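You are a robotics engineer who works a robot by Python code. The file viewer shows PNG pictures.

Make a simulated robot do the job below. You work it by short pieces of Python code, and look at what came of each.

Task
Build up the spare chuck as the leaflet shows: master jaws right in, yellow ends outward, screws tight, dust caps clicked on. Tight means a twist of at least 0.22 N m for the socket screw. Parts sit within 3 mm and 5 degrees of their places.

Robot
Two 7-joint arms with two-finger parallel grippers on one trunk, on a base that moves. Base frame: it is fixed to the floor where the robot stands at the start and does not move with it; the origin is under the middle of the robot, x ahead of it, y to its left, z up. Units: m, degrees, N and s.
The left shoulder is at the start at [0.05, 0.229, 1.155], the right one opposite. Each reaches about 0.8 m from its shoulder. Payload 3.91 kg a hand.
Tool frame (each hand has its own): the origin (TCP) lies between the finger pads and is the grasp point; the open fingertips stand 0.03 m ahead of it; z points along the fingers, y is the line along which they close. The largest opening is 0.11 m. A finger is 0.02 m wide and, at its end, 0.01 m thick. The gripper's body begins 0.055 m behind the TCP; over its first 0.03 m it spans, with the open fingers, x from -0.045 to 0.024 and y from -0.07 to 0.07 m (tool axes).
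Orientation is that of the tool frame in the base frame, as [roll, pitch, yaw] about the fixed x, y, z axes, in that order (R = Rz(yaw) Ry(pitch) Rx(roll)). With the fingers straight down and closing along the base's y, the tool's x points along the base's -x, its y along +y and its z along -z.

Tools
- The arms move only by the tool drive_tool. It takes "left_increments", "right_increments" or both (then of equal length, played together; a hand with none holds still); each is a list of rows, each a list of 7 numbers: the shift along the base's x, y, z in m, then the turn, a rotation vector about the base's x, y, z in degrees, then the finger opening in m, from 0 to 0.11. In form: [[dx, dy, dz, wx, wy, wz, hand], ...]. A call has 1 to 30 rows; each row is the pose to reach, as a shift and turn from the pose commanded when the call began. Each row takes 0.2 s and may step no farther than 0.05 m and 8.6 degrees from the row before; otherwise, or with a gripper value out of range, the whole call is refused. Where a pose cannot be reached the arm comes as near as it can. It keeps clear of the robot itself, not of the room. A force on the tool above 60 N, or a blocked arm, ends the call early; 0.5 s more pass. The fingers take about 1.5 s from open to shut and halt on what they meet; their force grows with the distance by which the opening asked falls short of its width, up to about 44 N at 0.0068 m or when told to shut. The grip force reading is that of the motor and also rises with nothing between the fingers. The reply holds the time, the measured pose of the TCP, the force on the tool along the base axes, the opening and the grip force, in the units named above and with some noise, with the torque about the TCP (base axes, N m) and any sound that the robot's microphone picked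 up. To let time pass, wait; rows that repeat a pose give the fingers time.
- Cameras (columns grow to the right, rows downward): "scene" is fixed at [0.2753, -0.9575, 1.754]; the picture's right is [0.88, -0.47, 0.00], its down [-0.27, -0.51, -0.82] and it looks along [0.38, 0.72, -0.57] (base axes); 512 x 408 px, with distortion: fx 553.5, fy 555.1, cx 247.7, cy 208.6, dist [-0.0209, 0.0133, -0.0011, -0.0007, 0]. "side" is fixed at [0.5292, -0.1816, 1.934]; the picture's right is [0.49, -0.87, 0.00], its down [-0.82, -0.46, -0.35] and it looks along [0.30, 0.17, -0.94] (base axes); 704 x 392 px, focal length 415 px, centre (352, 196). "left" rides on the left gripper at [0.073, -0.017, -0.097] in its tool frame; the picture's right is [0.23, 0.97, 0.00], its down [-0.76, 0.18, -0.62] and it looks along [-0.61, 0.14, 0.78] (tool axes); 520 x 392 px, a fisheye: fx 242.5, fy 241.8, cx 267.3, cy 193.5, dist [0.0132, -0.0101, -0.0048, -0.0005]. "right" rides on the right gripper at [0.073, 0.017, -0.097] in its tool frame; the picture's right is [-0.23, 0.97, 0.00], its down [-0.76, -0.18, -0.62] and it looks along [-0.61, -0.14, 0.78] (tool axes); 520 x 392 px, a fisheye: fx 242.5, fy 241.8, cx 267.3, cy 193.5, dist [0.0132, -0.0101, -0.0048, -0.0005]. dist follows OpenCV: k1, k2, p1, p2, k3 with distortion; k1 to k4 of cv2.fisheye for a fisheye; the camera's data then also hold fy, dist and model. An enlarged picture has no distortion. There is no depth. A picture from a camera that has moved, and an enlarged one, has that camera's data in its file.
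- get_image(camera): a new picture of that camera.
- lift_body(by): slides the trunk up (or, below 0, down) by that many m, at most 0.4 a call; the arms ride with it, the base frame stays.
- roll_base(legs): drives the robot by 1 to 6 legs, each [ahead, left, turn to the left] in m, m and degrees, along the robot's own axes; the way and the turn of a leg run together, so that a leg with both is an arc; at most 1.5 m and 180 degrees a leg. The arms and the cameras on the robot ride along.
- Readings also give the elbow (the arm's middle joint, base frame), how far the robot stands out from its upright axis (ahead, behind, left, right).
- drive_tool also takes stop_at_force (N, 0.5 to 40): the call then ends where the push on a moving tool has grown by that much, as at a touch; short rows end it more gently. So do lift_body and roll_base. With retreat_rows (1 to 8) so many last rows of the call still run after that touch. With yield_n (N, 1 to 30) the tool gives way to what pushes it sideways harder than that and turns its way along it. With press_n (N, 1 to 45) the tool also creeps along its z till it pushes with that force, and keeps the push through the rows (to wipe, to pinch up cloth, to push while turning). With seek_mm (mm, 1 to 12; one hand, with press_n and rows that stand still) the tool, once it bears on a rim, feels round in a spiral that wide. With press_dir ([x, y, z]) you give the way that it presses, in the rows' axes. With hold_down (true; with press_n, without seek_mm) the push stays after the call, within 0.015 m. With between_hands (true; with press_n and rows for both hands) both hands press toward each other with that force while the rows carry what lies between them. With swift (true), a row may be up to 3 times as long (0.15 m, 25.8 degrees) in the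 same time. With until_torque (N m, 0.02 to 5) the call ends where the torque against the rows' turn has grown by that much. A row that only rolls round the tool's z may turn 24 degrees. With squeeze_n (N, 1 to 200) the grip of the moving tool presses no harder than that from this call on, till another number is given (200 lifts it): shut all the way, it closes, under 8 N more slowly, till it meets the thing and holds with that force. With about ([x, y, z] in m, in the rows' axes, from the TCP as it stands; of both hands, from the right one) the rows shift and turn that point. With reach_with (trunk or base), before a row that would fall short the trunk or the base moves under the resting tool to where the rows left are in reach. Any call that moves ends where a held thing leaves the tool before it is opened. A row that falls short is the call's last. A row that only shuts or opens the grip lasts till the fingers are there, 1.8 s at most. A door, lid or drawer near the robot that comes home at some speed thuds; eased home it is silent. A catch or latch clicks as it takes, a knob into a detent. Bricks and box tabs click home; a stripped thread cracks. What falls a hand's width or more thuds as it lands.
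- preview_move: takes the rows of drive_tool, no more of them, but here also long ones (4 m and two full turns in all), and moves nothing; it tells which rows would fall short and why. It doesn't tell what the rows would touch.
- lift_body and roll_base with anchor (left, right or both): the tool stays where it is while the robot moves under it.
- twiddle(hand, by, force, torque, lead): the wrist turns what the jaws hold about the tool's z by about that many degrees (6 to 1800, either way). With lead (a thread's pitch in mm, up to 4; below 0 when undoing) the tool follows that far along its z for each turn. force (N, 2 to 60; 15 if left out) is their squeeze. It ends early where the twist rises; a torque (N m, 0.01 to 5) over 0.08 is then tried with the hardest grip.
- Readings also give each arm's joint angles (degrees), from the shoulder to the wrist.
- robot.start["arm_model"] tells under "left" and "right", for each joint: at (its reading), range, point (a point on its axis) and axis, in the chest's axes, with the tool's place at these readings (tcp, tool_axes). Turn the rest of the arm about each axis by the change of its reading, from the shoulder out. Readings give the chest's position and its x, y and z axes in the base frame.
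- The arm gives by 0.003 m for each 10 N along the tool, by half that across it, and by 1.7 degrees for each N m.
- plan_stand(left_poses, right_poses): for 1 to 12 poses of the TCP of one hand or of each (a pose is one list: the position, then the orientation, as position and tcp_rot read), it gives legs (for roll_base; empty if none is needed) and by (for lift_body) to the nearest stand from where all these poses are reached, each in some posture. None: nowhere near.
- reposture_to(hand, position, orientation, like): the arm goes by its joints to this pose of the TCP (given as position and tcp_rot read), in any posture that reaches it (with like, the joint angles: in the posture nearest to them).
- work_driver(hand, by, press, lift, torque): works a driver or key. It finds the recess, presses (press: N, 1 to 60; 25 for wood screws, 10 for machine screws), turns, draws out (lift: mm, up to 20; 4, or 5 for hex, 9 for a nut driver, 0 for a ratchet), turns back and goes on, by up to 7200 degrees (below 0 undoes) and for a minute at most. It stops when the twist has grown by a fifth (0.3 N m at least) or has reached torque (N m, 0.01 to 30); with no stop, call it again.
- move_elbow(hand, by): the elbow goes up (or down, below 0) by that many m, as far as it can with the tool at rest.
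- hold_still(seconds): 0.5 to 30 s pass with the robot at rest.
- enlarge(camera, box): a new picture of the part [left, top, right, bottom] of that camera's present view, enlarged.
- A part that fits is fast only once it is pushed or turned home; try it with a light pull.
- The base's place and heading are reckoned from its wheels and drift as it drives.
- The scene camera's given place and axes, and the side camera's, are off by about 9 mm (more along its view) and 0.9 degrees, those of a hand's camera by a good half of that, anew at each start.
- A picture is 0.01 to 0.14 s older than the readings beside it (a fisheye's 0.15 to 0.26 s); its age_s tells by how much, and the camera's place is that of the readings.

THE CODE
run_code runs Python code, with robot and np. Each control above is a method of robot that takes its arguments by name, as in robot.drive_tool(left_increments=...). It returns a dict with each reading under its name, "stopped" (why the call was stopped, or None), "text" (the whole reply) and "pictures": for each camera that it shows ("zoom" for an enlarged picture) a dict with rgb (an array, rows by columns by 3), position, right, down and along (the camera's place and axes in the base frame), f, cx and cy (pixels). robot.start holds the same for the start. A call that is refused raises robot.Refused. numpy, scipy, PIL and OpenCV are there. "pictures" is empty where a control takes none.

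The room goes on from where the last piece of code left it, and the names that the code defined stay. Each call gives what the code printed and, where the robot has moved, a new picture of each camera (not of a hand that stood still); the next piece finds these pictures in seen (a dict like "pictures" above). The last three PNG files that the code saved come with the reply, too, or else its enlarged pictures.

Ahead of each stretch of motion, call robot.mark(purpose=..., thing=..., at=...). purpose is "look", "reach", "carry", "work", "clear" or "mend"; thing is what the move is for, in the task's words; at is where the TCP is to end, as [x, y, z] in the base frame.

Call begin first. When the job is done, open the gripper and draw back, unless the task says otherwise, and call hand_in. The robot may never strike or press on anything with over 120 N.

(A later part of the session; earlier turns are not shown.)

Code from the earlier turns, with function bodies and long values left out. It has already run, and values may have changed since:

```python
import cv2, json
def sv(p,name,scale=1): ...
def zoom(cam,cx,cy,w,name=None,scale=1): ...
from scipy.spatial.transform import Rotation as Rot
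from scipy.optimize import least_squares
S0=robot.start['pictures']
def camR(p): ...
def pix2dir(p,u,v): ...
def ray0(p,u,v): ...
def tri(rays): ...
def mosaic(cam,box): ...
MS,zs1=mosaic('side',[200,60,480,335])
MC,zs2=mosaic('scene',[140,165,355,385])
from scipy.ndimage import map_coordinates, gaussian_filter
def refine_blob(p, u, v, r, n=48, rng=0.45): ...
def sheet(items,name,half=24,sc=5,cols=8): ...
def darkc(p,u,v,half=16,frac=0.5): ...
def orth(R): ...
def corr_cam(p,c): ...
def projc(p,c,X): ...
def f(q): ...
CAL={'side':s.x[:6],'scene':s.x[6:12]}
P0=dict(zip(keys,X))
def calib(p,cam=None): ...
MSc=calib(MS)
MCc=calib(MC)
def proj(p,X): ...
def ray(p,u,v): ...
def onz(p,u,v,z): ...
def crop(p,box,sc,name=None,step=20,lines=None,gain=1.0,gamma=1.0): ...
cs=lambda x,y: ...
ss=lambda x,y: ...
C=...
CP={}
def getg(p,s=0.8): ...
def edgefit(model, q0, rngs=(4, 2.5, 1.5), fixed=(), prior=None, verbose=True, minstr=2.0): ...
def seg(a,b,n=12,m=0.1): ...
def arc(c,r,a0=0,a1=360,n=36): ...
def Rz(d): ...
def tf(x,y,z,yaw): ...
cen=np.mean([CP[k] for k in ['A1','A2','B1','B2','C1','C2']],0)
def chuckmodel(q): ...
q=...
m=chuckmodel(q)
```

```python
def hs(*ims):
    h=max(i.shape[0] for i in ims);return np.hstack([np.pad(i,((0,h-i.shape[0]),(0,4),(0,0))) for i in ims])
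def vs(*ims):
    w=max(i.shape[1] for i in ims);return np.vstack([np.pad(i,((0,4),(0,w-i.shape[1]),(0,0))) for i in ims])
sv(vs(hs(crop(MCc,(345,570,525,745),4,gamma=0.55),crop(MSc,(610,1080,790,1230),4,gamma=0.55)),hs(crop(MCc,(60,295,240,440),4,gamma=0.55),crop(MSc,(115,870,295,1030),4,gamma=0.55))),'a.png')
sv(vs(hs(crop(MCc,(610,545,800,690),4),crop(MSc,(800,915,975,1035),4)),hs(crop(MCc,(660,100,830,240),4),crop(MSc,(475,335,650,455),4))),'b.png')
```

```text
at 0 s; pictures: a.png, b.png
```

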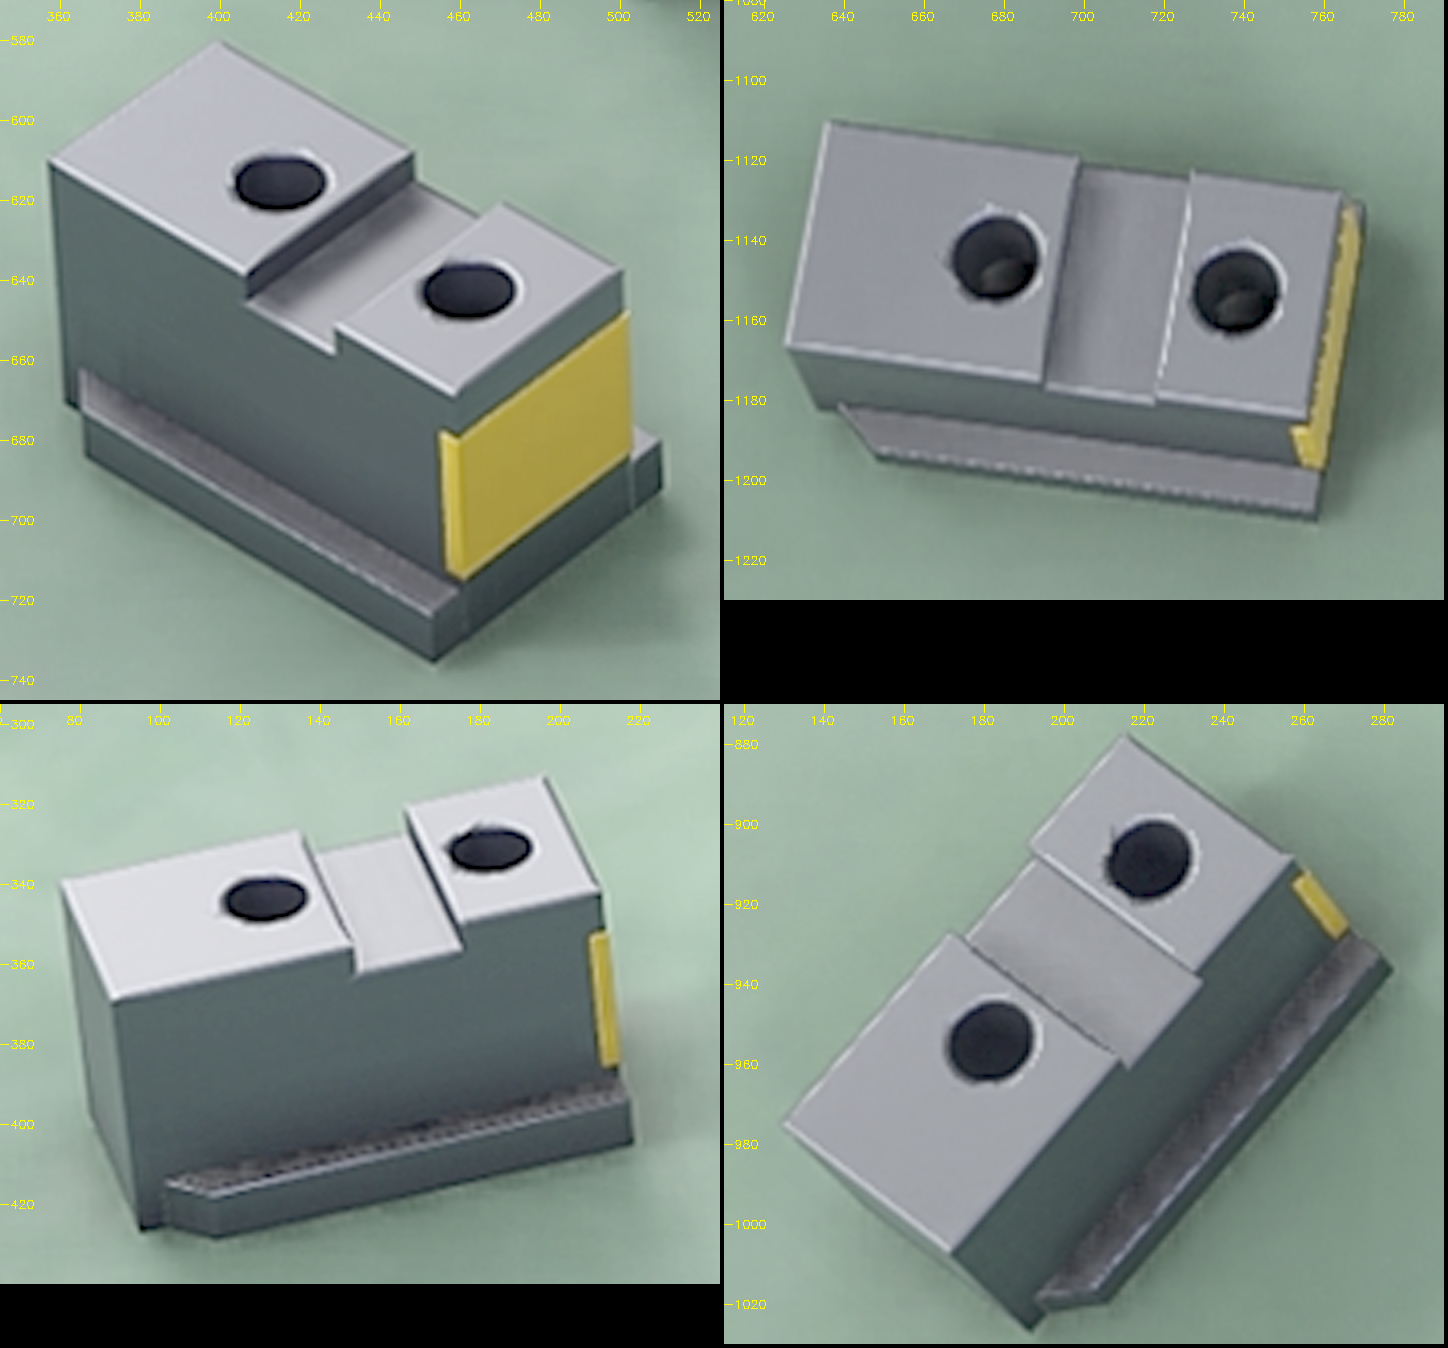

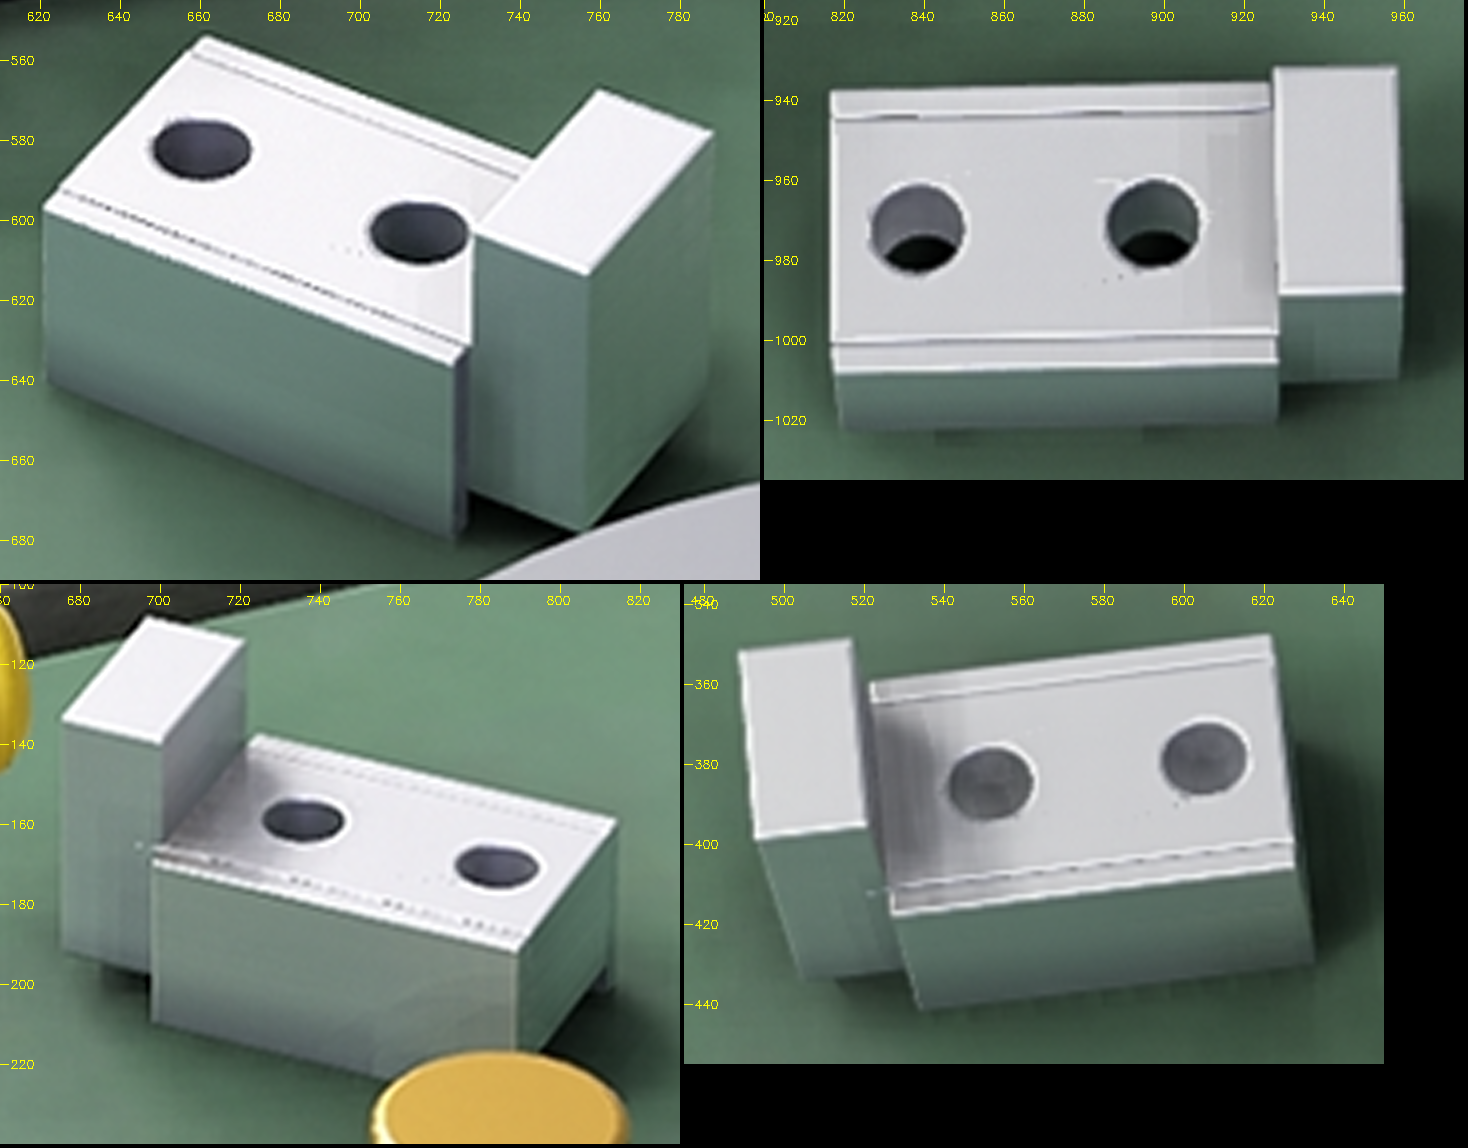

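```python
def ang(a,b): d=P0[b]-P0[a];return np.arctan2(d[1],d[0])
def vis(p,T,pt,nrm):
    a=T(pt);n=T(np.add(pt,nrm))-a;return (p['o']-a)@n/np.linalg.norm(p['o']-a)>0.12
def mj_edges(T,d,p):
    xn,xt,w,H,s0,s1,sd,wf,hf,rh,ph=d;E=[]
    for sg in (1,-1):
        E+=[seg([xn,sg*w/2,0],[s0,sg*w/2,0],8),seg([s1,sg*w/2,0],[xt,sg*w/2,0],6)]
        if vis(p,T,[0,sg*w/2,0],[0,sg,0]):
            E+=[seg([xn+.012,sg*wf/2,-H],[xt,sg*wf/2,-H]),seg([s0,sg*w/2,-sd],[s1,sg*w/2,-sd],5,.2)]
            if p['cam']=='scene': E+=[seg([xn+.012,sg*wf/2,-H+hf],[xt,sg*wf/2,-H+hf]),seg([xn,sg*w/2,0],[xn,sg*w/2,-H+.008],8)]
    E+=[seg([x,-w/2,0],[x,w/2,0],8) for x in (xn,xt,s0,s1)]
    E+=[arc([0,0,0],rh,n=14),arc([ph,0,0],rh,n=14)]
    return [(p,T(e)) for e in E]
def mjall(q):
    out=[]
    for i in range(3):
        T=tf(q[3*i],q[3*i+1],q[9],np.degrees(q[3*i+2]))
        for p in (MSc,MCc): out+=mj_edges(T,q[10:],p)
    return out
q0=sum([[*P0['mj%da'%i][:2],ang('mj%da'%i,'mj%db'%i)] for i in (1,2,3)],[])+[.8468,-.021,.037,.026,.032,.007,.020,.003,.036,.006,.005,.027]
QM=edgefit(mjall,q0,rngs=(4,3,2,1.5));print(QM[:9].reshape(3,3),np.degrees(QM[2:9:3]),QM[9],QM[10:]*1000)
m=mjall(QM);Lc=[L for p,L in m if p is MCc];Ls=[L for p,L in m if p is MSc]
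sv(vs(hs(crop(MCc,(345,570,525,745),3,gamma=0.55,lines=Lc),crop(MSc,(610,1080,790,1230),3,gamma=0.55,lines=Ls)),hs(crop(MCc,(60,295,240,440),3,gamma=0.55,lines=Lc),crop(MSc,(115,870,295,1030),3,gamma=0.55,lines=Ls)),hs(crop(MCc,(880,180,1060,315),3,gamma=0.55,lines=Lc),crop(MSc,(730,330,910,450),3,gamma=0.55,lines=Ls))),'a.png')
def tj_edges(T,d,p):
    xs,xt,w,H,xn,ws,hs_,hb,rh,ph=d;E=[]
    for sg in (1,-1):
        v=vis(p,T,[0,sg*w/2,0],[0,sg,0])
        E+=[seg([xs+(0 if v else .012),sg*w/2,0],[xt,sg*w/2,0]),seg([xn,sg*ws/2,hs_],[xs,sg*ws/2,hs_],5,.2)]
        if v: E+=[seg([xs,sg*w/2,-H],[xt-.02,sg*w/2,-H]),seg([xn,sg*ws/2,-hb],[xs-.003,sg*ws/2,-hb],5,.2)]
    E+=[seg([xt,-w/2,0],[xt,w/2,0],8),seg([xn,-ws/2,hs_],[xn,ws/2,hs_],8),seg([xs,-ws/2,hs_],[xs,ws/2,hs_],8)]
    E+=[arc([0,0,0],rh,n=14),arc([ph,0,0],rh,n=14)]
    return [(p,T(e)) for e in E]
def tjall(q):
    out=[]
    for i in range(3):
        T=tf(q[3*i],q[3*i+1],q[9],np.degrees(q[3*i+2]))
        for p in (MSc,MCc): out+=tj_edges(T,q[10:],p)
    return out
P0['tj1a']=onz(MSc,798,122,.8376)
q0=sum([[*P0['tj%da'%i][:2],ang('tj%da'%i,'tj%db'%i)] for i in (1,2,3)],[])+[.8376,-.014,.037,.033,.023,-.028,.026,.014,.019,.0054,.027]
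QT=edgefit(tjall,q0,rngs=(4,3,2,1.5));print(QT[:9].reshape(3,3),np.degrees(QT[2:9:3]),QT[9],QT[10:]*1000)
m=tjall(QT);Lc=[L for p,L in m if p is MCc];Ls=[L for p,L in m if p is MSc]
sv(vs(hs(crop(MCc,(610,545,800,690),3,lines=Lc),crop(MSc,(800,915,975,1035),3,lines=Ls)),hs(crop(MCc,(660,100,830,240),3,lines=Lc),crop(MSc,(475,335,650,455),3,lines=Ls)),hs(crop(MCc,(990,40,1160,160),3,lines=Lc),crop(MSc,(705,70,880,190),3,lines=Ls))),'b.png')
```

```text
n 671 / 690 med 0.25 inl 0.97
[[ 1.0552  0.1884 -1.0016]
 [ 0.6534  0.2799 -0.1187]
 [ 0.6897  0.0362 -1.1928]] [-57.3851  -6.8029 -68.3436] 0.8467162239968359 [-21.5104  36.6138  25.6865  33.9406   6.8604  19.98     4.2334  35.3868   6.4057   4.9035  27.0632]
n 614 / 618 med 0.13 inl 0.99
[[ 1.1874  0.2677  1.8122]
 [ 0.9912  0.2959 -0.9226]
 [ 0.81   -0.0074  2.1059]] [103.8302 -52.8625 120.6576] 0.8375768133093245 [-14.1365  37.0345  33.9915  24.0046 -28.0865  27.0253  16.163   19.3427   5.2389  26.9888]
at 0 s; pictures: a.png, b.png
```

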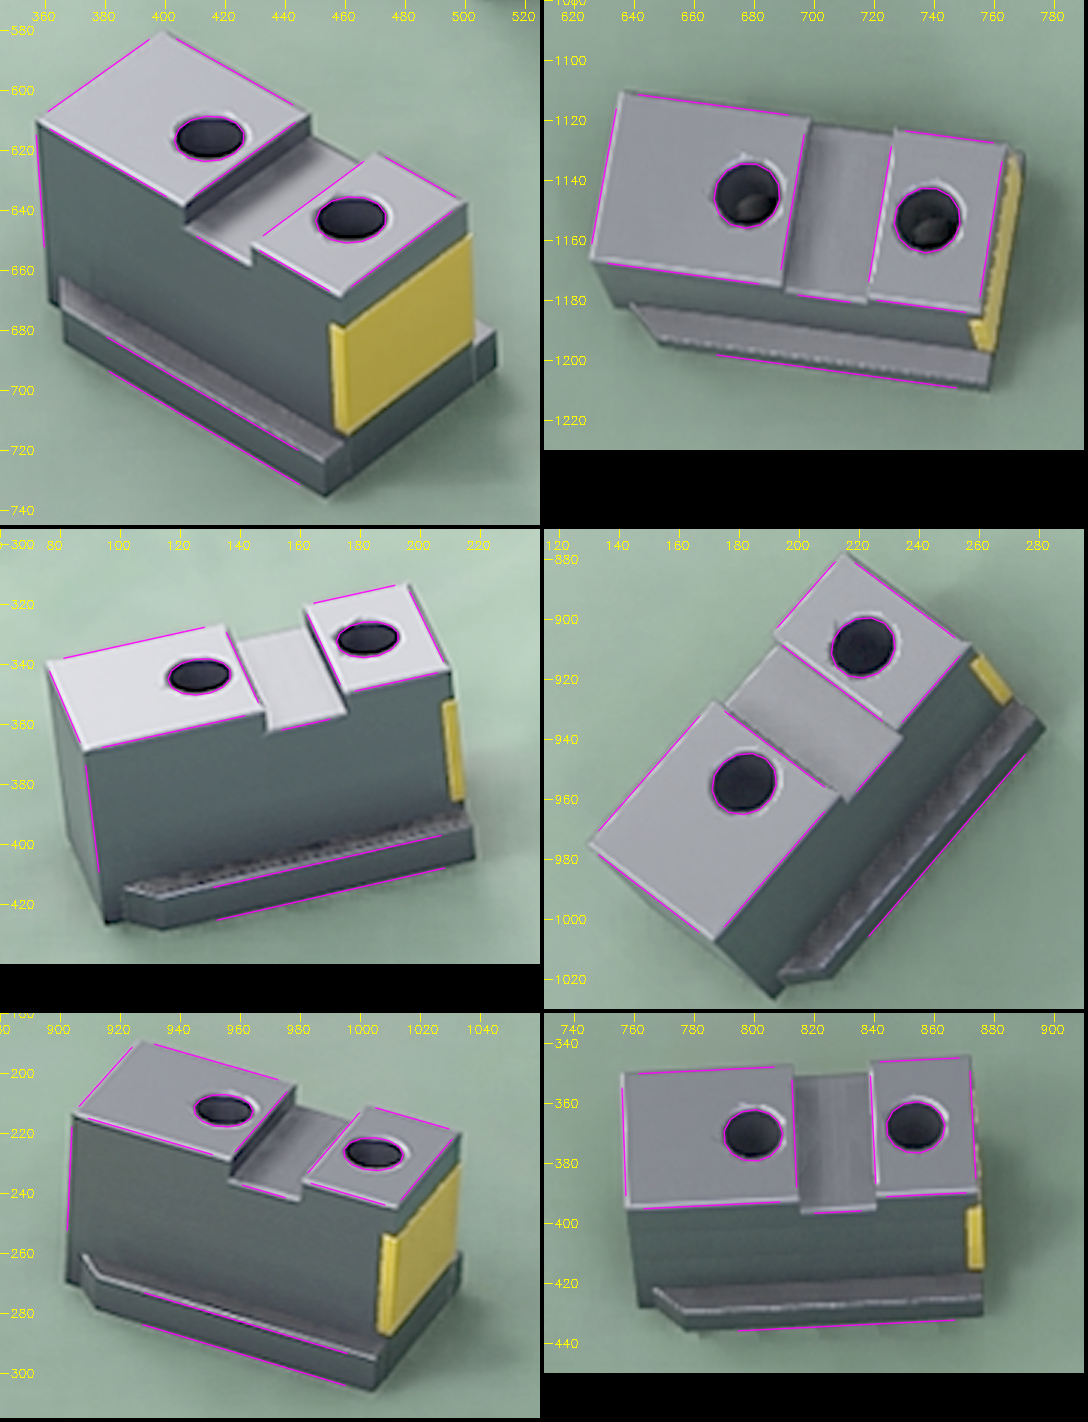

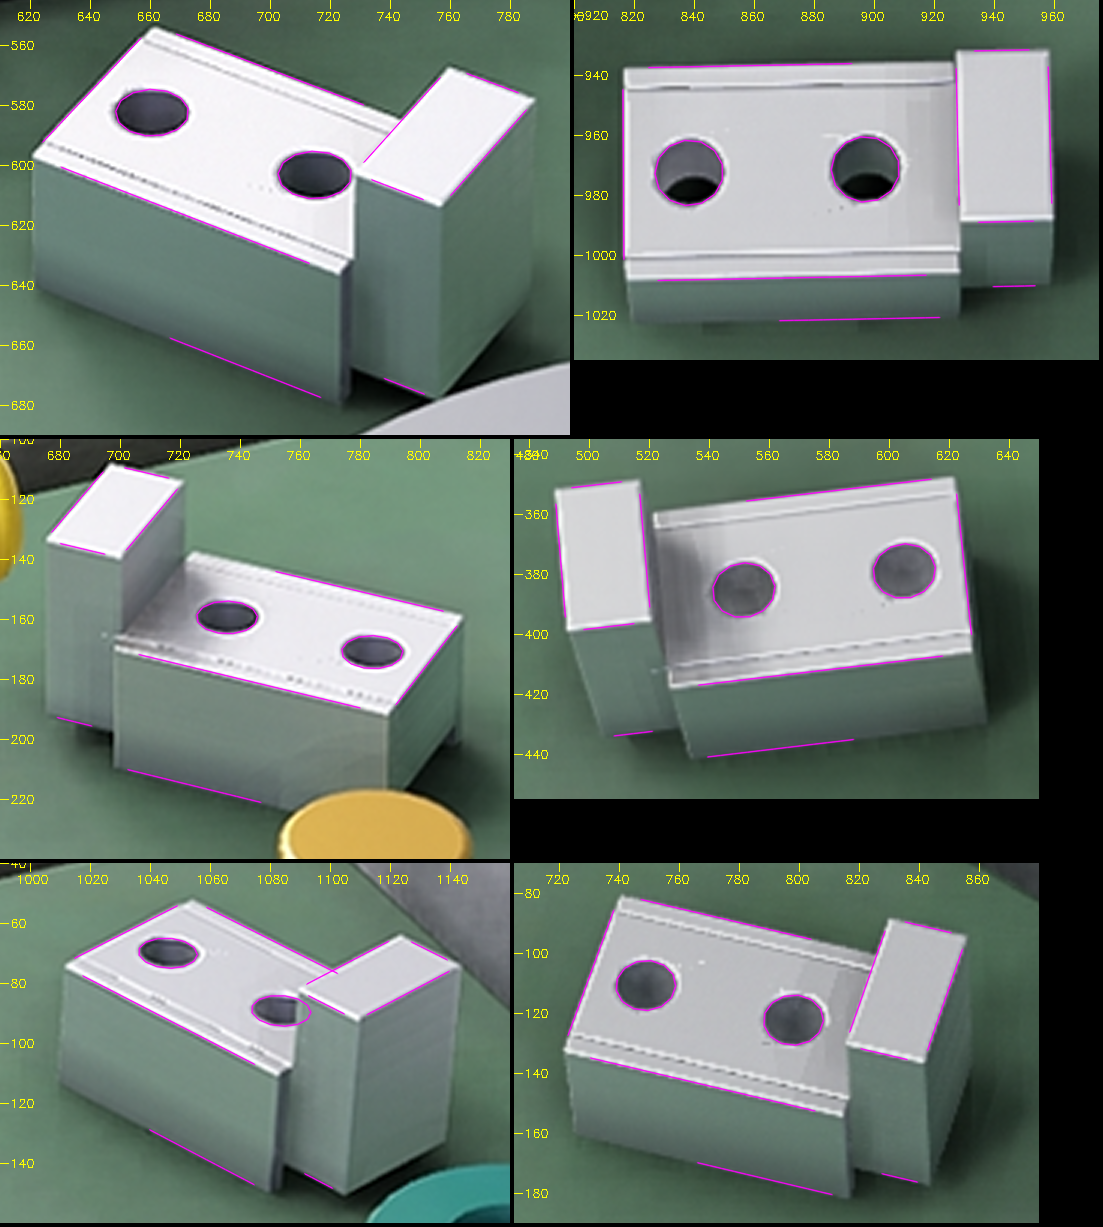

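```python
sv(vs(hs(crop(MCc,(230,705,370,865),4),crop(MSc,(585,1290,770,1410),4)),hs(crop(MCc,(910,605,995,675),4),crop(MSc,(1045,845,1120,915),4),crop(MCc,(385,865,445,930),5),crop(MCc,(740,205,830,310),4))),'a.png')
sv(vs(hs(crop(MCc,(480,320,760,485),3,gamma=0.45),crop(MCc,(460,90,680,345),2)),hs(crop(MSc,(545,660,805,915),3,gamma=0.45),crop(MSc,(430,510,630,725),3))),'b.png')
```

```text
at 0 s; pictures: a.png, b.png
```

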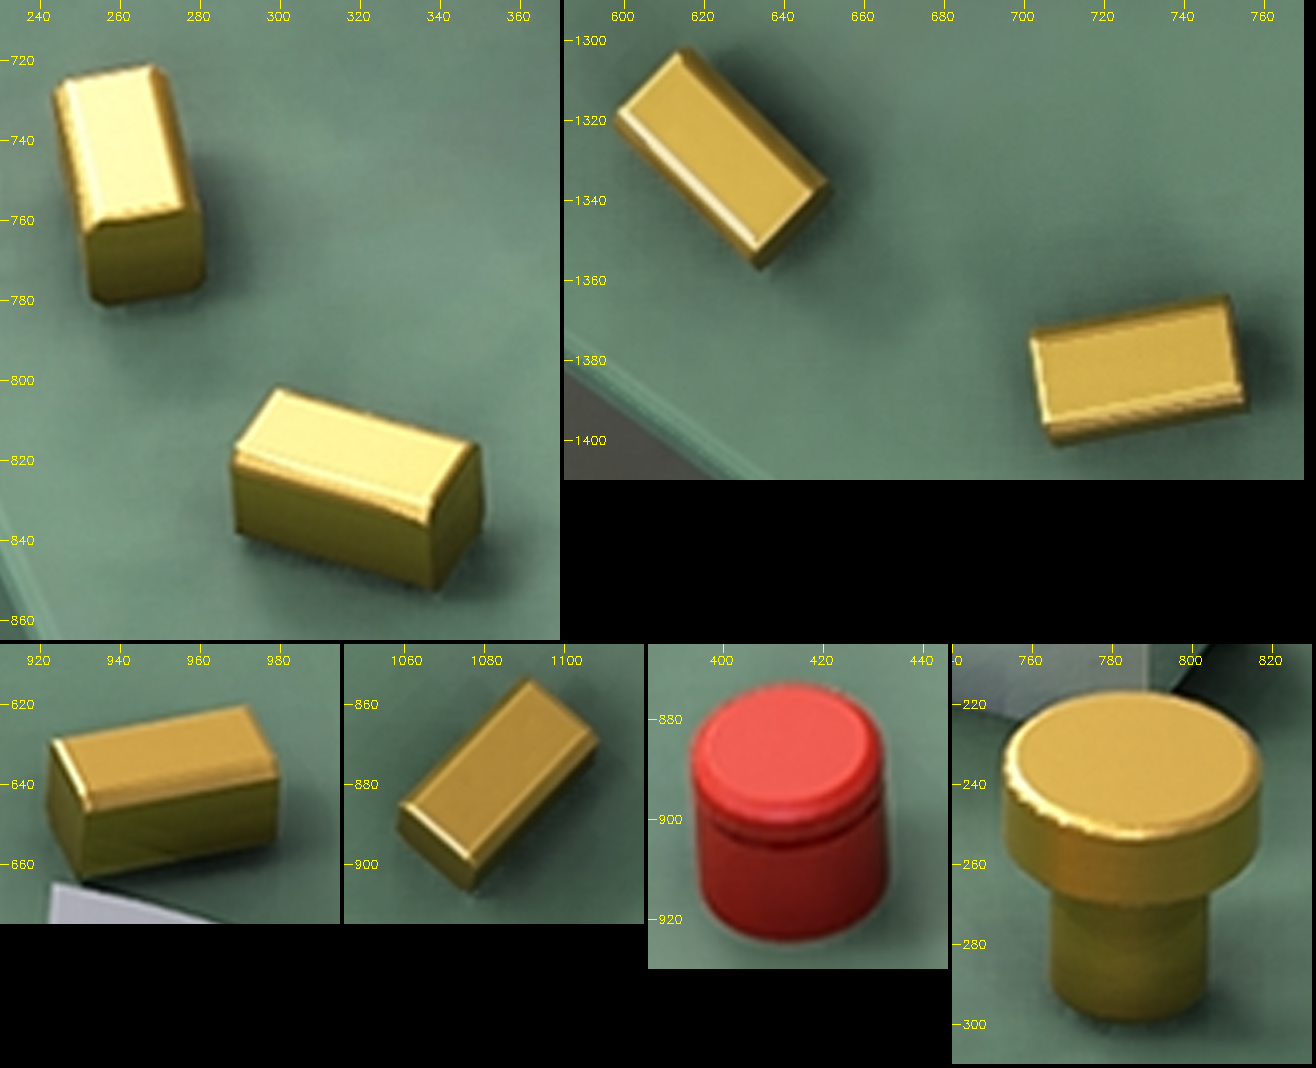

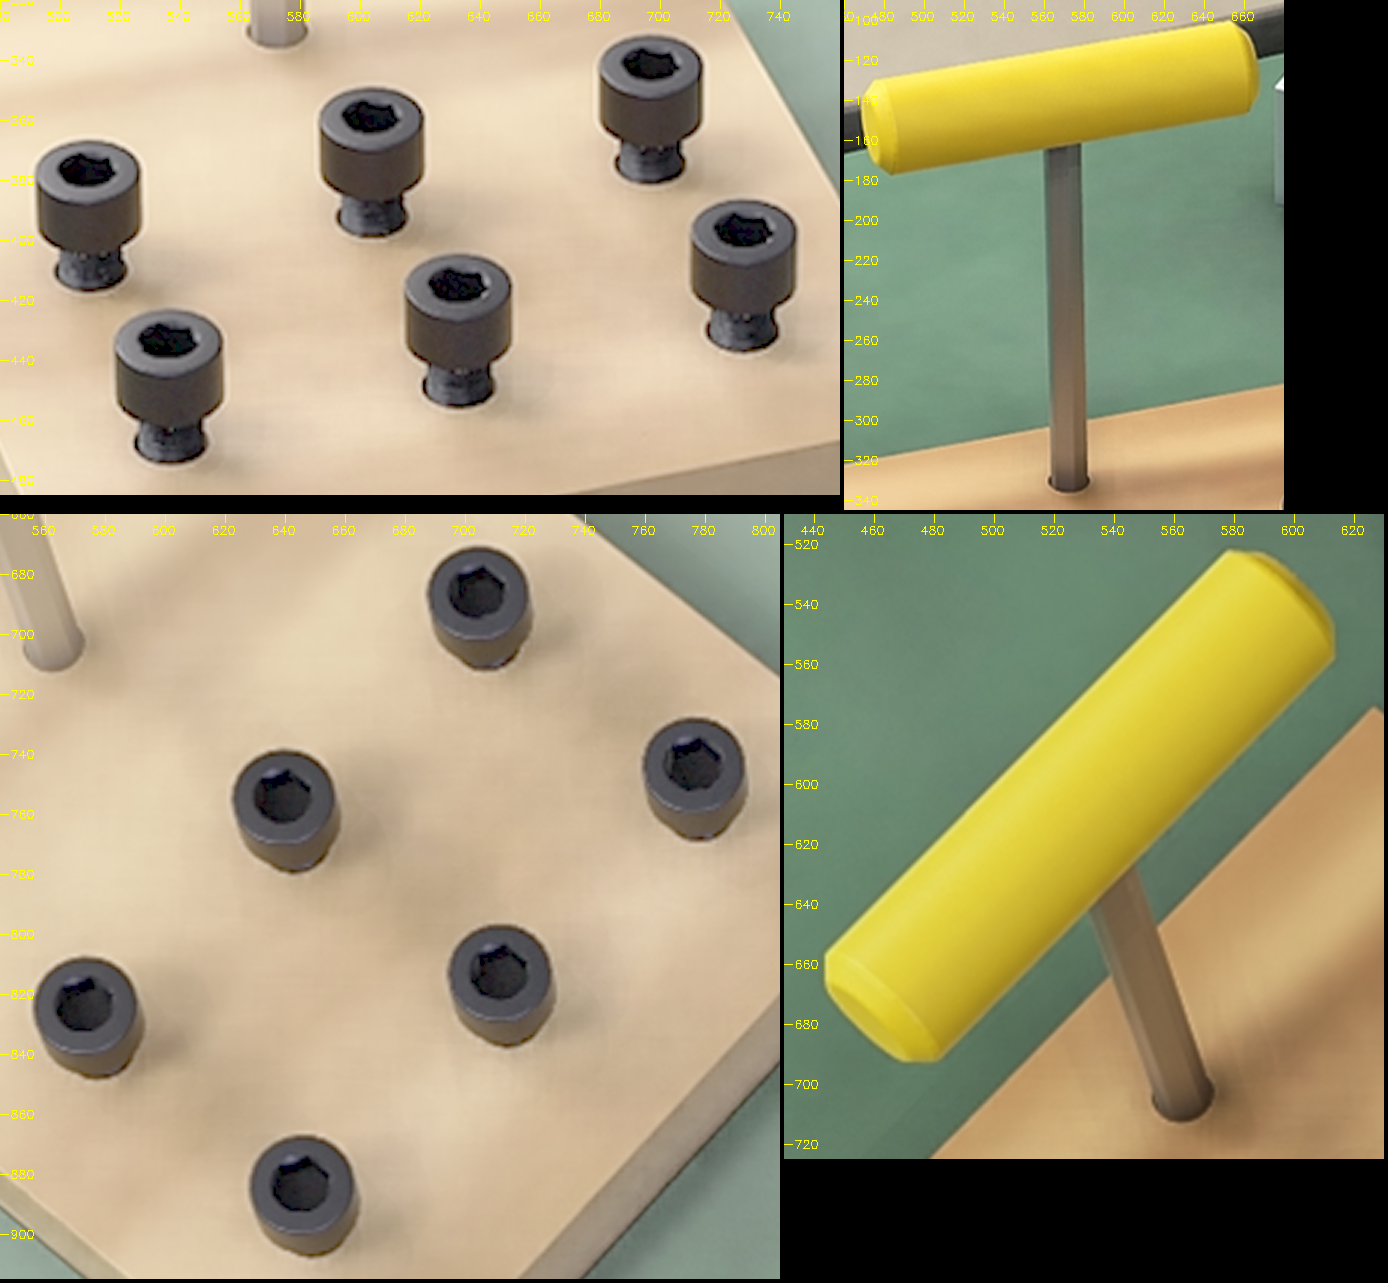

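```python
ZT=0.8134
def cyl_edges(p,x,y,z0,z1,r,ch=0.0,top=True,bot=True,sides=True,topfull=False):
    a=np.degrees(np.arctan2(p['o'][1]-y,p['o'][0]-x));E=[]
    if top: E.append(arc([x,y,z1-ch],r,a+100,a+260,14) if not topfull else arc([x,y,z1-ch],r,n=24))
    if bot: E.append(arc([x,y,z0],r,a-75,a+75,14))
    if sides:
        for sg in (1,-1):
            b=np.radians(a+sg*90);c=np.array([x+r*np.cos(b),y+r*np.sin(b)]);E.append(seg([*c,z0],[*c,z1],6,.2))
    return [(p,e) for e in E]
def show_at(X,lines,half=45,sc=3,gamma=0.7,ps=None):
    out=[]
    for p in ps or (MCc,MSc):
        u,v=proj(p,X)[0];out.append(crop(p,(u-half,v-half,u+half,v+half),sc,step=0,gamma=gamma,lines=[L for pp,L in lines if pp is p]))
    return hs(*out)
OBJ={};tiles=[]
# bush
mb=lambda q:cyl_edges(MSc,q[0],q[1],ZT,q[2],q[3])+[(MSc,arc([q[0],q[1],q[2]],q[4],n=20)),(MCc,arc([q[0],q[1],q[2]],q[4],20,220,n=14)),(MCc,arc([q[0],q[1],q[2]],q[3],50,150,n=14))]+cyl_edges(MCc,q[0],q[1],ZT,q[2],q[3],top=False,bot=False)[1:]
q=edgefit(mb,[*P0['bush'],.025,.0105]);OBJ['bush']=q;print('bush',q);tiles.append(show_at([q[0],q[1],q[2]-.02],mb(q),80,2))
mp=lambda q:sum([cyl_edges(p,q[0],q[1],q[2]-q[4],q[2],q[3],ch=.0007) for p in (MSc,MCc)],[])+cyl_edges(MCc,q[0],q[1],ZT,ZT+.012,q[5],top=False)
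q=edgefit(mp,[*P0['plug'],.015,.010,.0095]);OBJ['plug']=q;print('plug',q);tiles.append(show_at([q[0],q[1],q[2]-.015],mp(q),53.4,3))
def mc(q): return sum([cyl_edges(p,q[2*i],q[2*i+1],ZT,q[6],q[7],ch=.001) for p in (MSc,MCc) for i in range(3)],[])
q=edgefit(mc,[*P0['cap1'][:2],*P0['cap2'][:2],*P0['cap3'][:2],.8266,.0075]);OBJ['caps']=q;print('caps',q)
t2=[show_at([q[2*i],q[2*i+1],q[6]-.007],mc(q),35,3) for i in range(3)]
sp=[((704.6,686.5),(696.5,341.5)),((639.5,754),(603.5,358.5)),((573,823.5),(509,376.5)),((776,743.5),(728,396)),((711.5,812.5),(632.5,414.5)),((645.5,883.5),(536,433.3))]
SX=np.array([tri([ray(MSc,*a),ray(MCc,*b)])[0] for a,b in sp]);print(SX)
def msr(q): return sum([cyl_edges(p,q[2*i],q[2*i+1],q[12]-q[14],q[12],q[13],ch=.0003,bot=(p is MCc)) for p in (MSc,MCc) for i in range(6)],[])
q=edgefit(msr,[*SX[:,:2].ravel(),SX[:,2].mean(),.0075,.010],rngs=(3,2,1.5));OBJ['screws']=q;print('screws',q[:12].reshape(6,2),q[12:])
t3=[show_at([q[2*i],q[2*i+1],q[12]-.007],msr(q),35,3) for i in range(3)]
kp=[((623.3,1328),(261,741)),((727.5,1381),(318,817.5)),((1084.5,876.5),(950.5,632.5))]
KX=np.array([tri([ray(MSc,*a),ray(MCc,*b)])[0] for a,b in kp]);print(KX)
ky=[np.arctan2(*(onz(MSc,*b,KX[0,2])-onz(MSc,*a,KX[0,2]))[1::-1]) for a,b in [((607,1311),(640,1345)),((704,1384),(752,1378)),((1068,892),(1099,861))]]
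def key_edges(T,L,w,h,p,ch=.0012):
    E=[]
    for sg in (1,-1):
        v=vis(p,T,[0,sg*w/2,0],[0,sg,0]);E.append(seg([-L/2,sg*w/2,-h+ch if v else -ch],[L/2,sg*w/2,-h+ch if v else -ch],10))
        v=vis(p,T,[sg*L/2,0,0],[sg,0,0]);E.append(seg([sg*L/2,-w/2,-h if v else 0],[sg*L/2,w/2,-h if v else 0],6,.2))
        if v: E.append(seg([sg*L/2,-w/2,0],[sg*L/2,w/2,0],6,.2))
    return [(p,T(e)) for e in E]
def mk(q): return sum([key_edges(tf(q[3*i],q[3*i+1],q[9],np.degrees(q[3*i+2])),q[10],q[11],q[9]-ZT,p) for p in (MSc,MCc) for i in range(3)],[])
q=edgefit(mk,[*np.c_[KX[:,:2],ky].ravel(),KX[:,2].mean(),.022,.012],rngs=(3,2,1.5));OBJ['keys']=q;print('keys',q[:9].reshape(3,3),np.degrees(q[2:9:3]),q[9:])
t4=[show_at([q[3*i],q[3*i+1],q[9]-.005],mk(q),35,3) for i in range(3)]
sv(vs(hs(*tiles),hs(*t2),hs(*t3),hs(*t4)),'a.png')
Th=tri([ray(MSc,563,703),ray(MCc,572.3,330.5)]);print('T hole',Th)
for a,b in [((463,675),(477,154)),((597,538),(660,122))]: print(tri([ray(MSc,*a),ray(MCc,*b)]))
```

```text
n 89 / 94 med 0.45 inl 0.83
bush [1.1547 0.1542 0.8624 0.0251 0.0113]
n 93 / 106 med 0.19 inl 0.88
plug [0.9719 0.2121 0.847  0.0157 0.0114 0.0098]
n 233 / 240 med 0.13 inl 0.95
caps [ 0.9871  0.1368  0.7254  0.1835  0.6301 -0.0884  0.8271  0.0075]
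[[0.8807 0.1368 0.8601]
 [0.8366 0.1454 0.8602]
 [0.7924 0.154  0.8599]
 [0.8725 0.0928 0.8602]
 [0.8283 0.1013 0.8601]
 [0.7839 0.1096 0.8601]]
n 389 / 396 med 0.12 inl 0.99
screws [[0.8809 0.1371]
 [0.8367 0.1456]
 [0.7924 0.154 ]
 [0.8725 0.0929]
 [0.8282 0.1013]
 [0.784  0.1097]] [0.8601 0.008  0.0103]
[[ 0.6109  0.0185  0.8248]
 [ 0.6139 -0.0333  0.8241]
 [ 0.8969 -0.059   0.8246]]
Traceback (most recent call last):
  File "code16", line 41, in <module>
    q=edgefit(mk,[*np.c_[KX[:,:2],ky].ravel(),KX[:,2].mean(),.022,.012],rngs=(3,2,1.5));OBJ['keys']=q;print('keys',q[:9].reshape(3,3),np.degrees(q[2:9:3]),q[9:])
  File "code11", line 31, in edgefit
    so=least_squares(f,q[free],loss='cauchy',f_scale=0.5,x_scale=1e-3);q[free]=so.x
  File "code11", line 27, in f
    r=[((proj(p,L)-e)*n).sum(1)*ok for (p,L),(e,n,ok) in zip(model(qq),T)]
         ~~~~~~~~~^~
ValueError: operands could not be broadcast together with shapes (10,2) (6,2)
at 0 s; pictures: none, as the robot has not moved
```

```python
def key_edges(T,L,w,h,p,ch=.0012,T0=None):
    E=[];T0=T0 or T
    for sg in (1,-1):
        v=vis(p,T0,[0,sg*w/2,0],[0,sg,0]);E.append(seg([-L/2,sg*w/2,-h+ch if v else -ch],[L/2,sg*w/2,-h+ch if v else -ch],10))
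        v=vis(p,T0,[sg*L/2,0,0],[sg,0,0]);E.append(seg([sg*L/2,-w/2,-h if v else 0],[sg*L/2,w/2,-h if v else 0],6,.2))
        if v: E.append(seg([sg*L/2,-w/2,0],[sg*L/2,w/2,0],6,.2))
    return [(p,T(e)) for e in E]
def mk(q): return sum([key_edges(tf(q[3*i],q[3*i+1],q[9],np.degrees(q[3*i+2])),q[10],q[11],q[9]-ZT,p,T0=tf(*KX[i],np.degrees(ky[i]))) for p in (MSc,MCc) for i in range(3)],[])
q=edgefit(mk,[*np.c_[KX[:,:2],ky].ravel(),KX[:,2].mean(),.022,.012],rngs=(3,2,1.5));OBJ['keys']=q;print('keys',q[:9].reshape(3,3),np.degrees(q[2:9:3]),q[9:])
t4=[show_at([q[3*i],q[3*i+1],q[9]-.005],mk(q),35,3) for i in range(3)]
Th=tri([ray(MSc,563,703),ray(MCc,572.3,330.5)]);print('T hole',Th)
Te=[tri([ray(MSc,*a),ray(MCc,*b)])[0] for a,b in [((463,675),(477,154)),((597,538),(660,122))]];print(Te)
def hcyl(p,a,b,r):
    a=np.array(a);b=np.array(b);d=(b-a)/np.linalg.norm(b-a);n=np.cross(d,(a+b)/2-p['o']);n/=np.linalg.norm(n)
    return [(p,seg(a+sg*r*n,b+sg*r*n,14)) for sg in (1,-1)]
def mT(q):
    c=q[:3];d=np.array([np.cos(q[3]),np.sin(q[3]),q[4]]);E=[]
    for p in (MSc,MCc):
        E+=hcyl(p,c-.042*d,c+.042*d,q[5]);E+=hcyl(p,[q[6],q[7],.845],np.array([q[6],q[7],.845])*.3+.7*c,q[8])
    return E
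c=np.mean(Te,0);d=Te[1]-Te[0]
q=edgefit(mT,[*c,np.arctan2(d[1],d[0]),0,.011,*Th[0][:2],.0043]);OBJ['T']=q;print('T',q,np.degrees(q[3]),np.linalg.norm(d))
sv(vs(hs(*tiles),hs(*t2),hs(*t3),hs(*t4),show_at(c-[0,0,.03],mT(q),150,2)),'a.png')
```

```text
n 200 / 222 med 0.32 inl 0.94
keys [[ 0.6115  0.0182 -1.8003]
 [ 0.6135 -0.0339 -0.8752]
 [ 0.8966 -0.0591 -0.2379]] [-103.1496  -50.1458  -13.6297] [0.8253 0.0218 0.011 ]
T hole (array([0.8465, 0.197 , 0.8405]), [0.00017311858471602575, 0.00017311858471613805])
[array([0.8046, 0.2045, 0.9484]), array([0.8896, 0.1888, 0.9485])]
n 112 / 112 med 0.14 inl 0.98
T [ 0.8467  0.197   0.9481 -0.1873 -0.0011  0.011   0.8461  0.1963  0.0043] -10.732436422927124 0.08645192385714938
at 0 s; pictures: a.png
```

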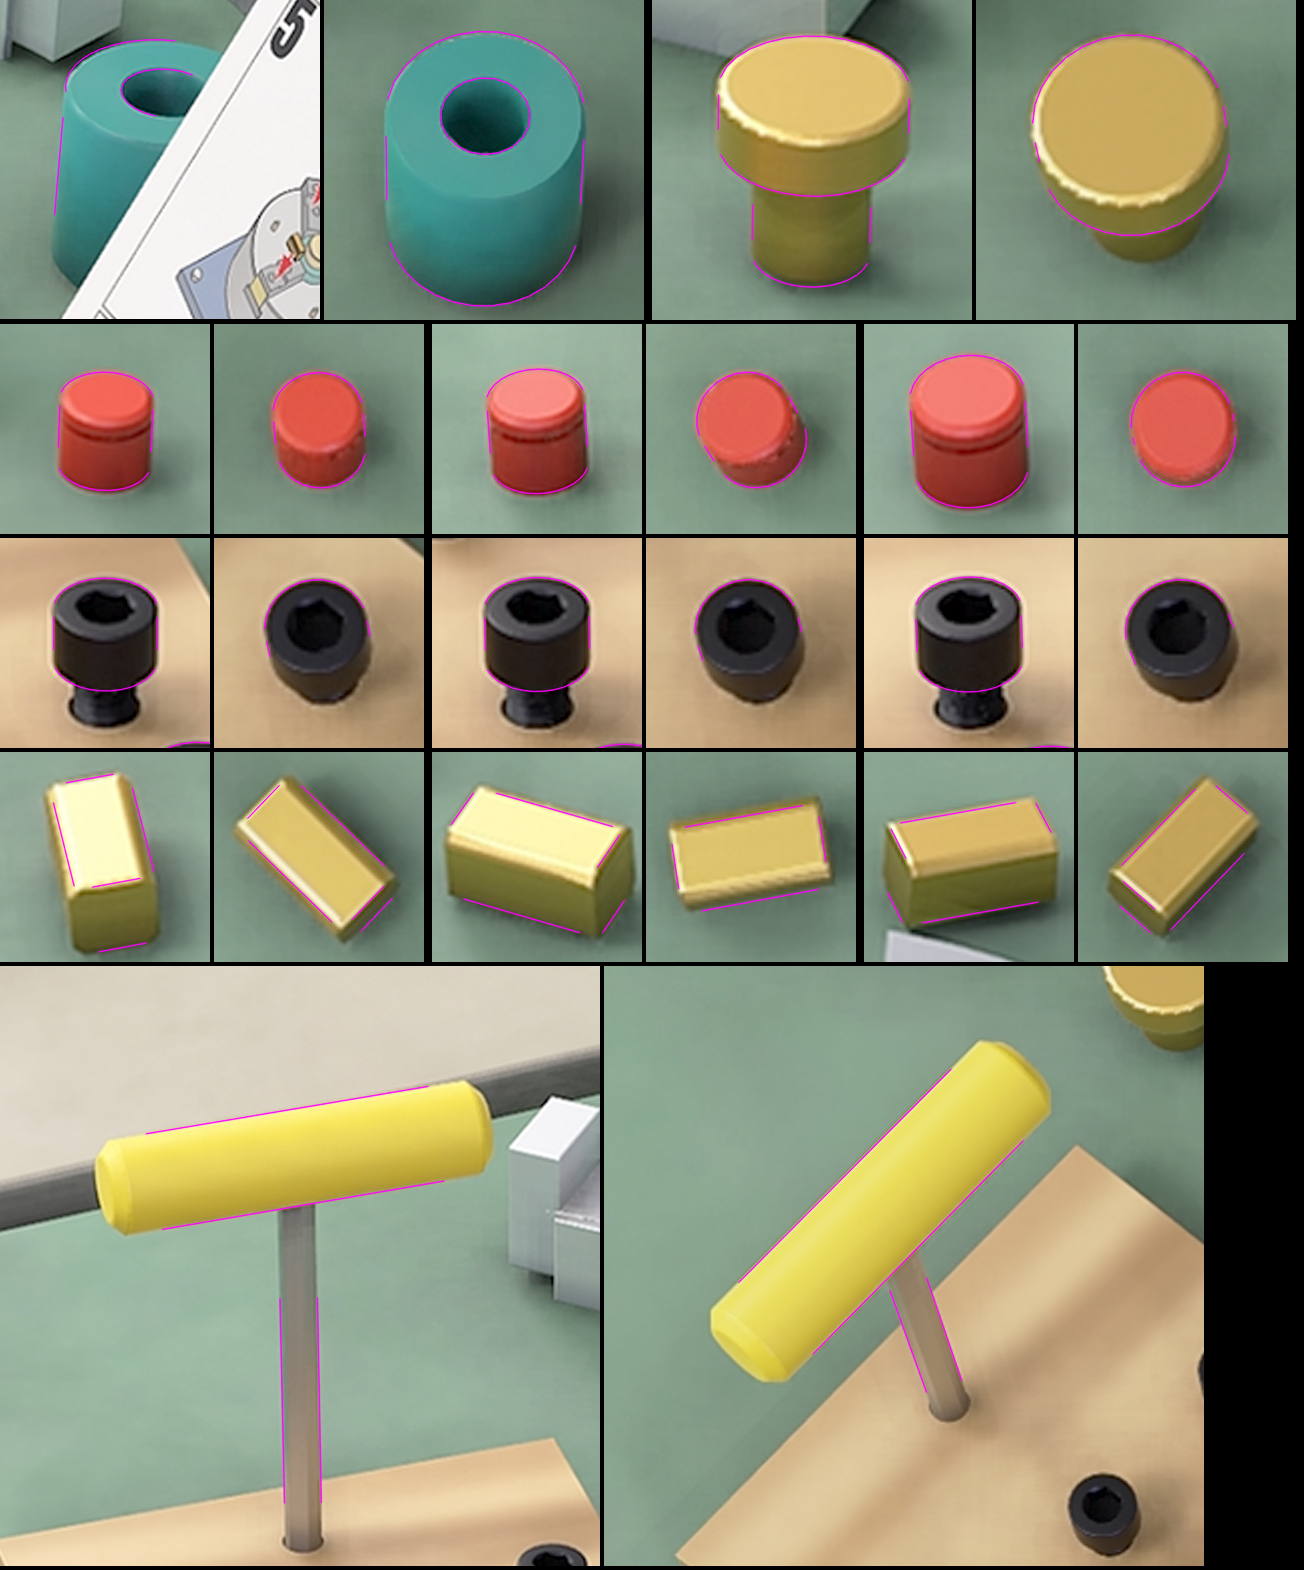

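```python
for a in [(0,950),(960,1648),(0,810),(710,0),(1130,225)]: print('edge',onz(MSc,*a,ZT))
r=robot.get_image(camera='right');sv(r['pictures']['right'],'a.png',2)
z=zoom('right',300,40,260,'b.png',2);print({a:b for a,b in z.items() if a!='rgb'})
z=zoom('scene',130,230,260,'c.png',2)
dn=[180,0,180]
print(robot.plan_stand(left_poses=[[1.155,.154,.87,*dn]])['text'])
print(robot.plan_stand(left_poses=[[1.185,.28,.85,*dn]])['text'])
print(robot.plan_stand(left_poses=[[1.185,.28,.85,*dn],[.765,-.208,.95,*dn],[.61,0,.84,*dn]])['text'])
print(robot.plan_stand(left_poses=[[1.185,.28,.85,180,30,180]])['text'])
print(robot.plan_stand(left_poses=[[1.185,.28,.85,180,-30,180]])['text'])
```

```text
edge [0.6169 0.3702 0.8134]
edge [ 0.5676 -0.1763  0.8134]
edge [0.6738 0.4128 0.8134]
edge [1.2468 0.3599 0.8134]
edge [1.2321 0.0925 0.8134]
Traceback (most recent call last):
  File "code18", line 4, in <module>
    z=zoom('right',300,40,260,'b.png',2);print({a:b for a,b in z.items() if a!='rgb'})
  File "code2", line 5, in zoom
    r=robot.enlarge(camera=cam,box=[cx-w/2,cy-h/2,cx+w/2,cy+h/2]); z=r['pictures']['zoom']
Refused: -58.0 is not a number from 0 to 392
at 0 s; pictures: a.png
```

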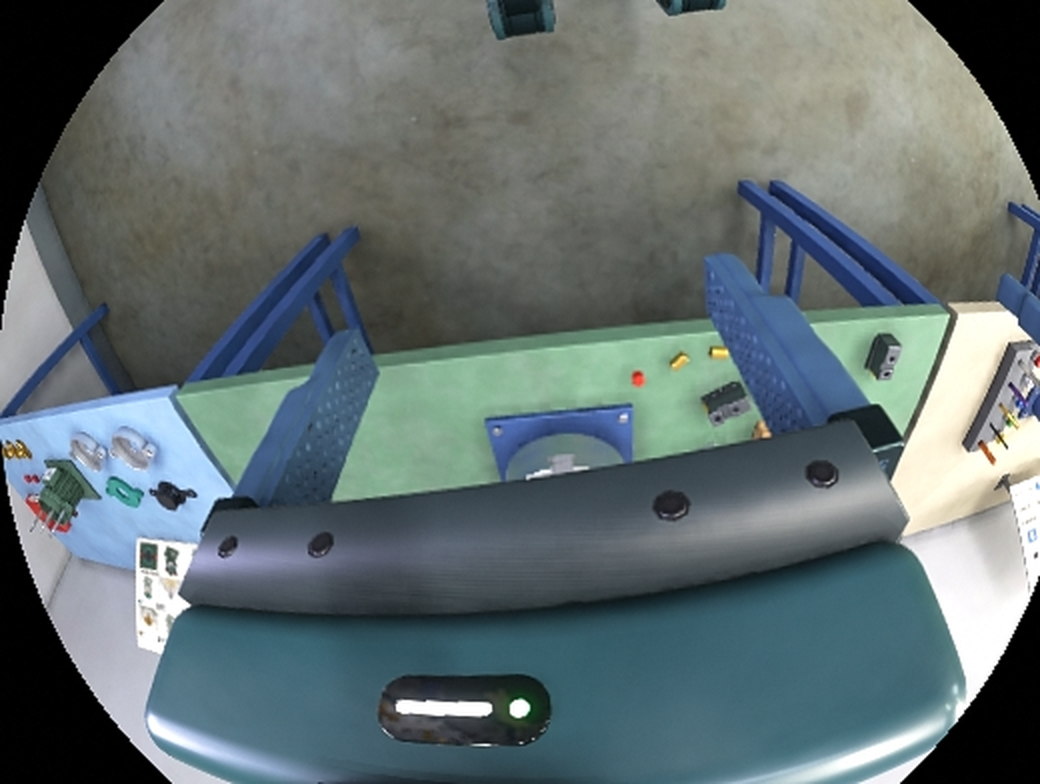

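```python
r=robot.enlarge(camera='right',box=[200,0,400,150]);z=r['pictures']['zoom'];sv(z,'b.png',2);print({a:b for a,b in z.items() if a!='rgb'})
r=robot.enlarge(camera='scene',box=[0,40,300,408]);sv(r['pictures']['zoom'],'c.png',2)
r=robot.enlarge(camera='side',box=[0,230,290,392]);sv(r['pictures']['zoom'],'a.png',2)
dn=[180,0,180]
for P in [[[1.155,.154,.87,*dn]],[[1.185,.28,.85,*dn]],[[1.185,.28,.85,*dn],[.765,-.208,.95,*dn],[.61,0,.84,*dn]],[[1.185,.28,.85,180,30,180]],[[1.185,.28,.85,180,-30,180]]]:
    print(robot.plan_stand(left_poses=P))
```

```text
{'position': array([ 0.2437, -0.1388,  1.305 ]), 'right': array([0.2267, 0.9739, 0.001 ]), 'down': array([ 0.7621, -0.178 ,  0.6224]), 'along': array([ 0.6063, -0.1403, -0.7827]), 'f': 435.7, 'cx': 160.8, 'cy': 562.3, 'age_s': 0.24}
{'stopped': None, 'text': 'legs: [[0.375, 0.075, 0.0], [0.0, 0.0, -60.0]]\nby: -0.1', 'legs': [[0.375, 0.075, 0.0], [0.0, 0.0, -60.0]], 'by': -0.1, 'pictures': {}}
{'stopped': None, 'text': 'legs: None\nby: None', 'legs': None, 'by': None, 'pictures': {}}
{'stopped': None, 'text': 'legs: None\nby: None', 'legs': None, 'by': None, 'pictures': {}}
{'stopped': None, 'text': 'legs: [[0.375, 0.15, 0.0], [0.0, 0.0, -60.0]]\nby: -0.1', 'legs': [[0.375, 0.15, 0.0], [0.0, 0.0, -60.0]], 'by': -0.1, 'pictures': {}}
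{'stopped': None, 'text': 'legs: None\nby: None', 'legs': None, 'by': None, 'pictures': {}}
at 0 s; pictures: scene, side, b.png, c.png, a.png
```

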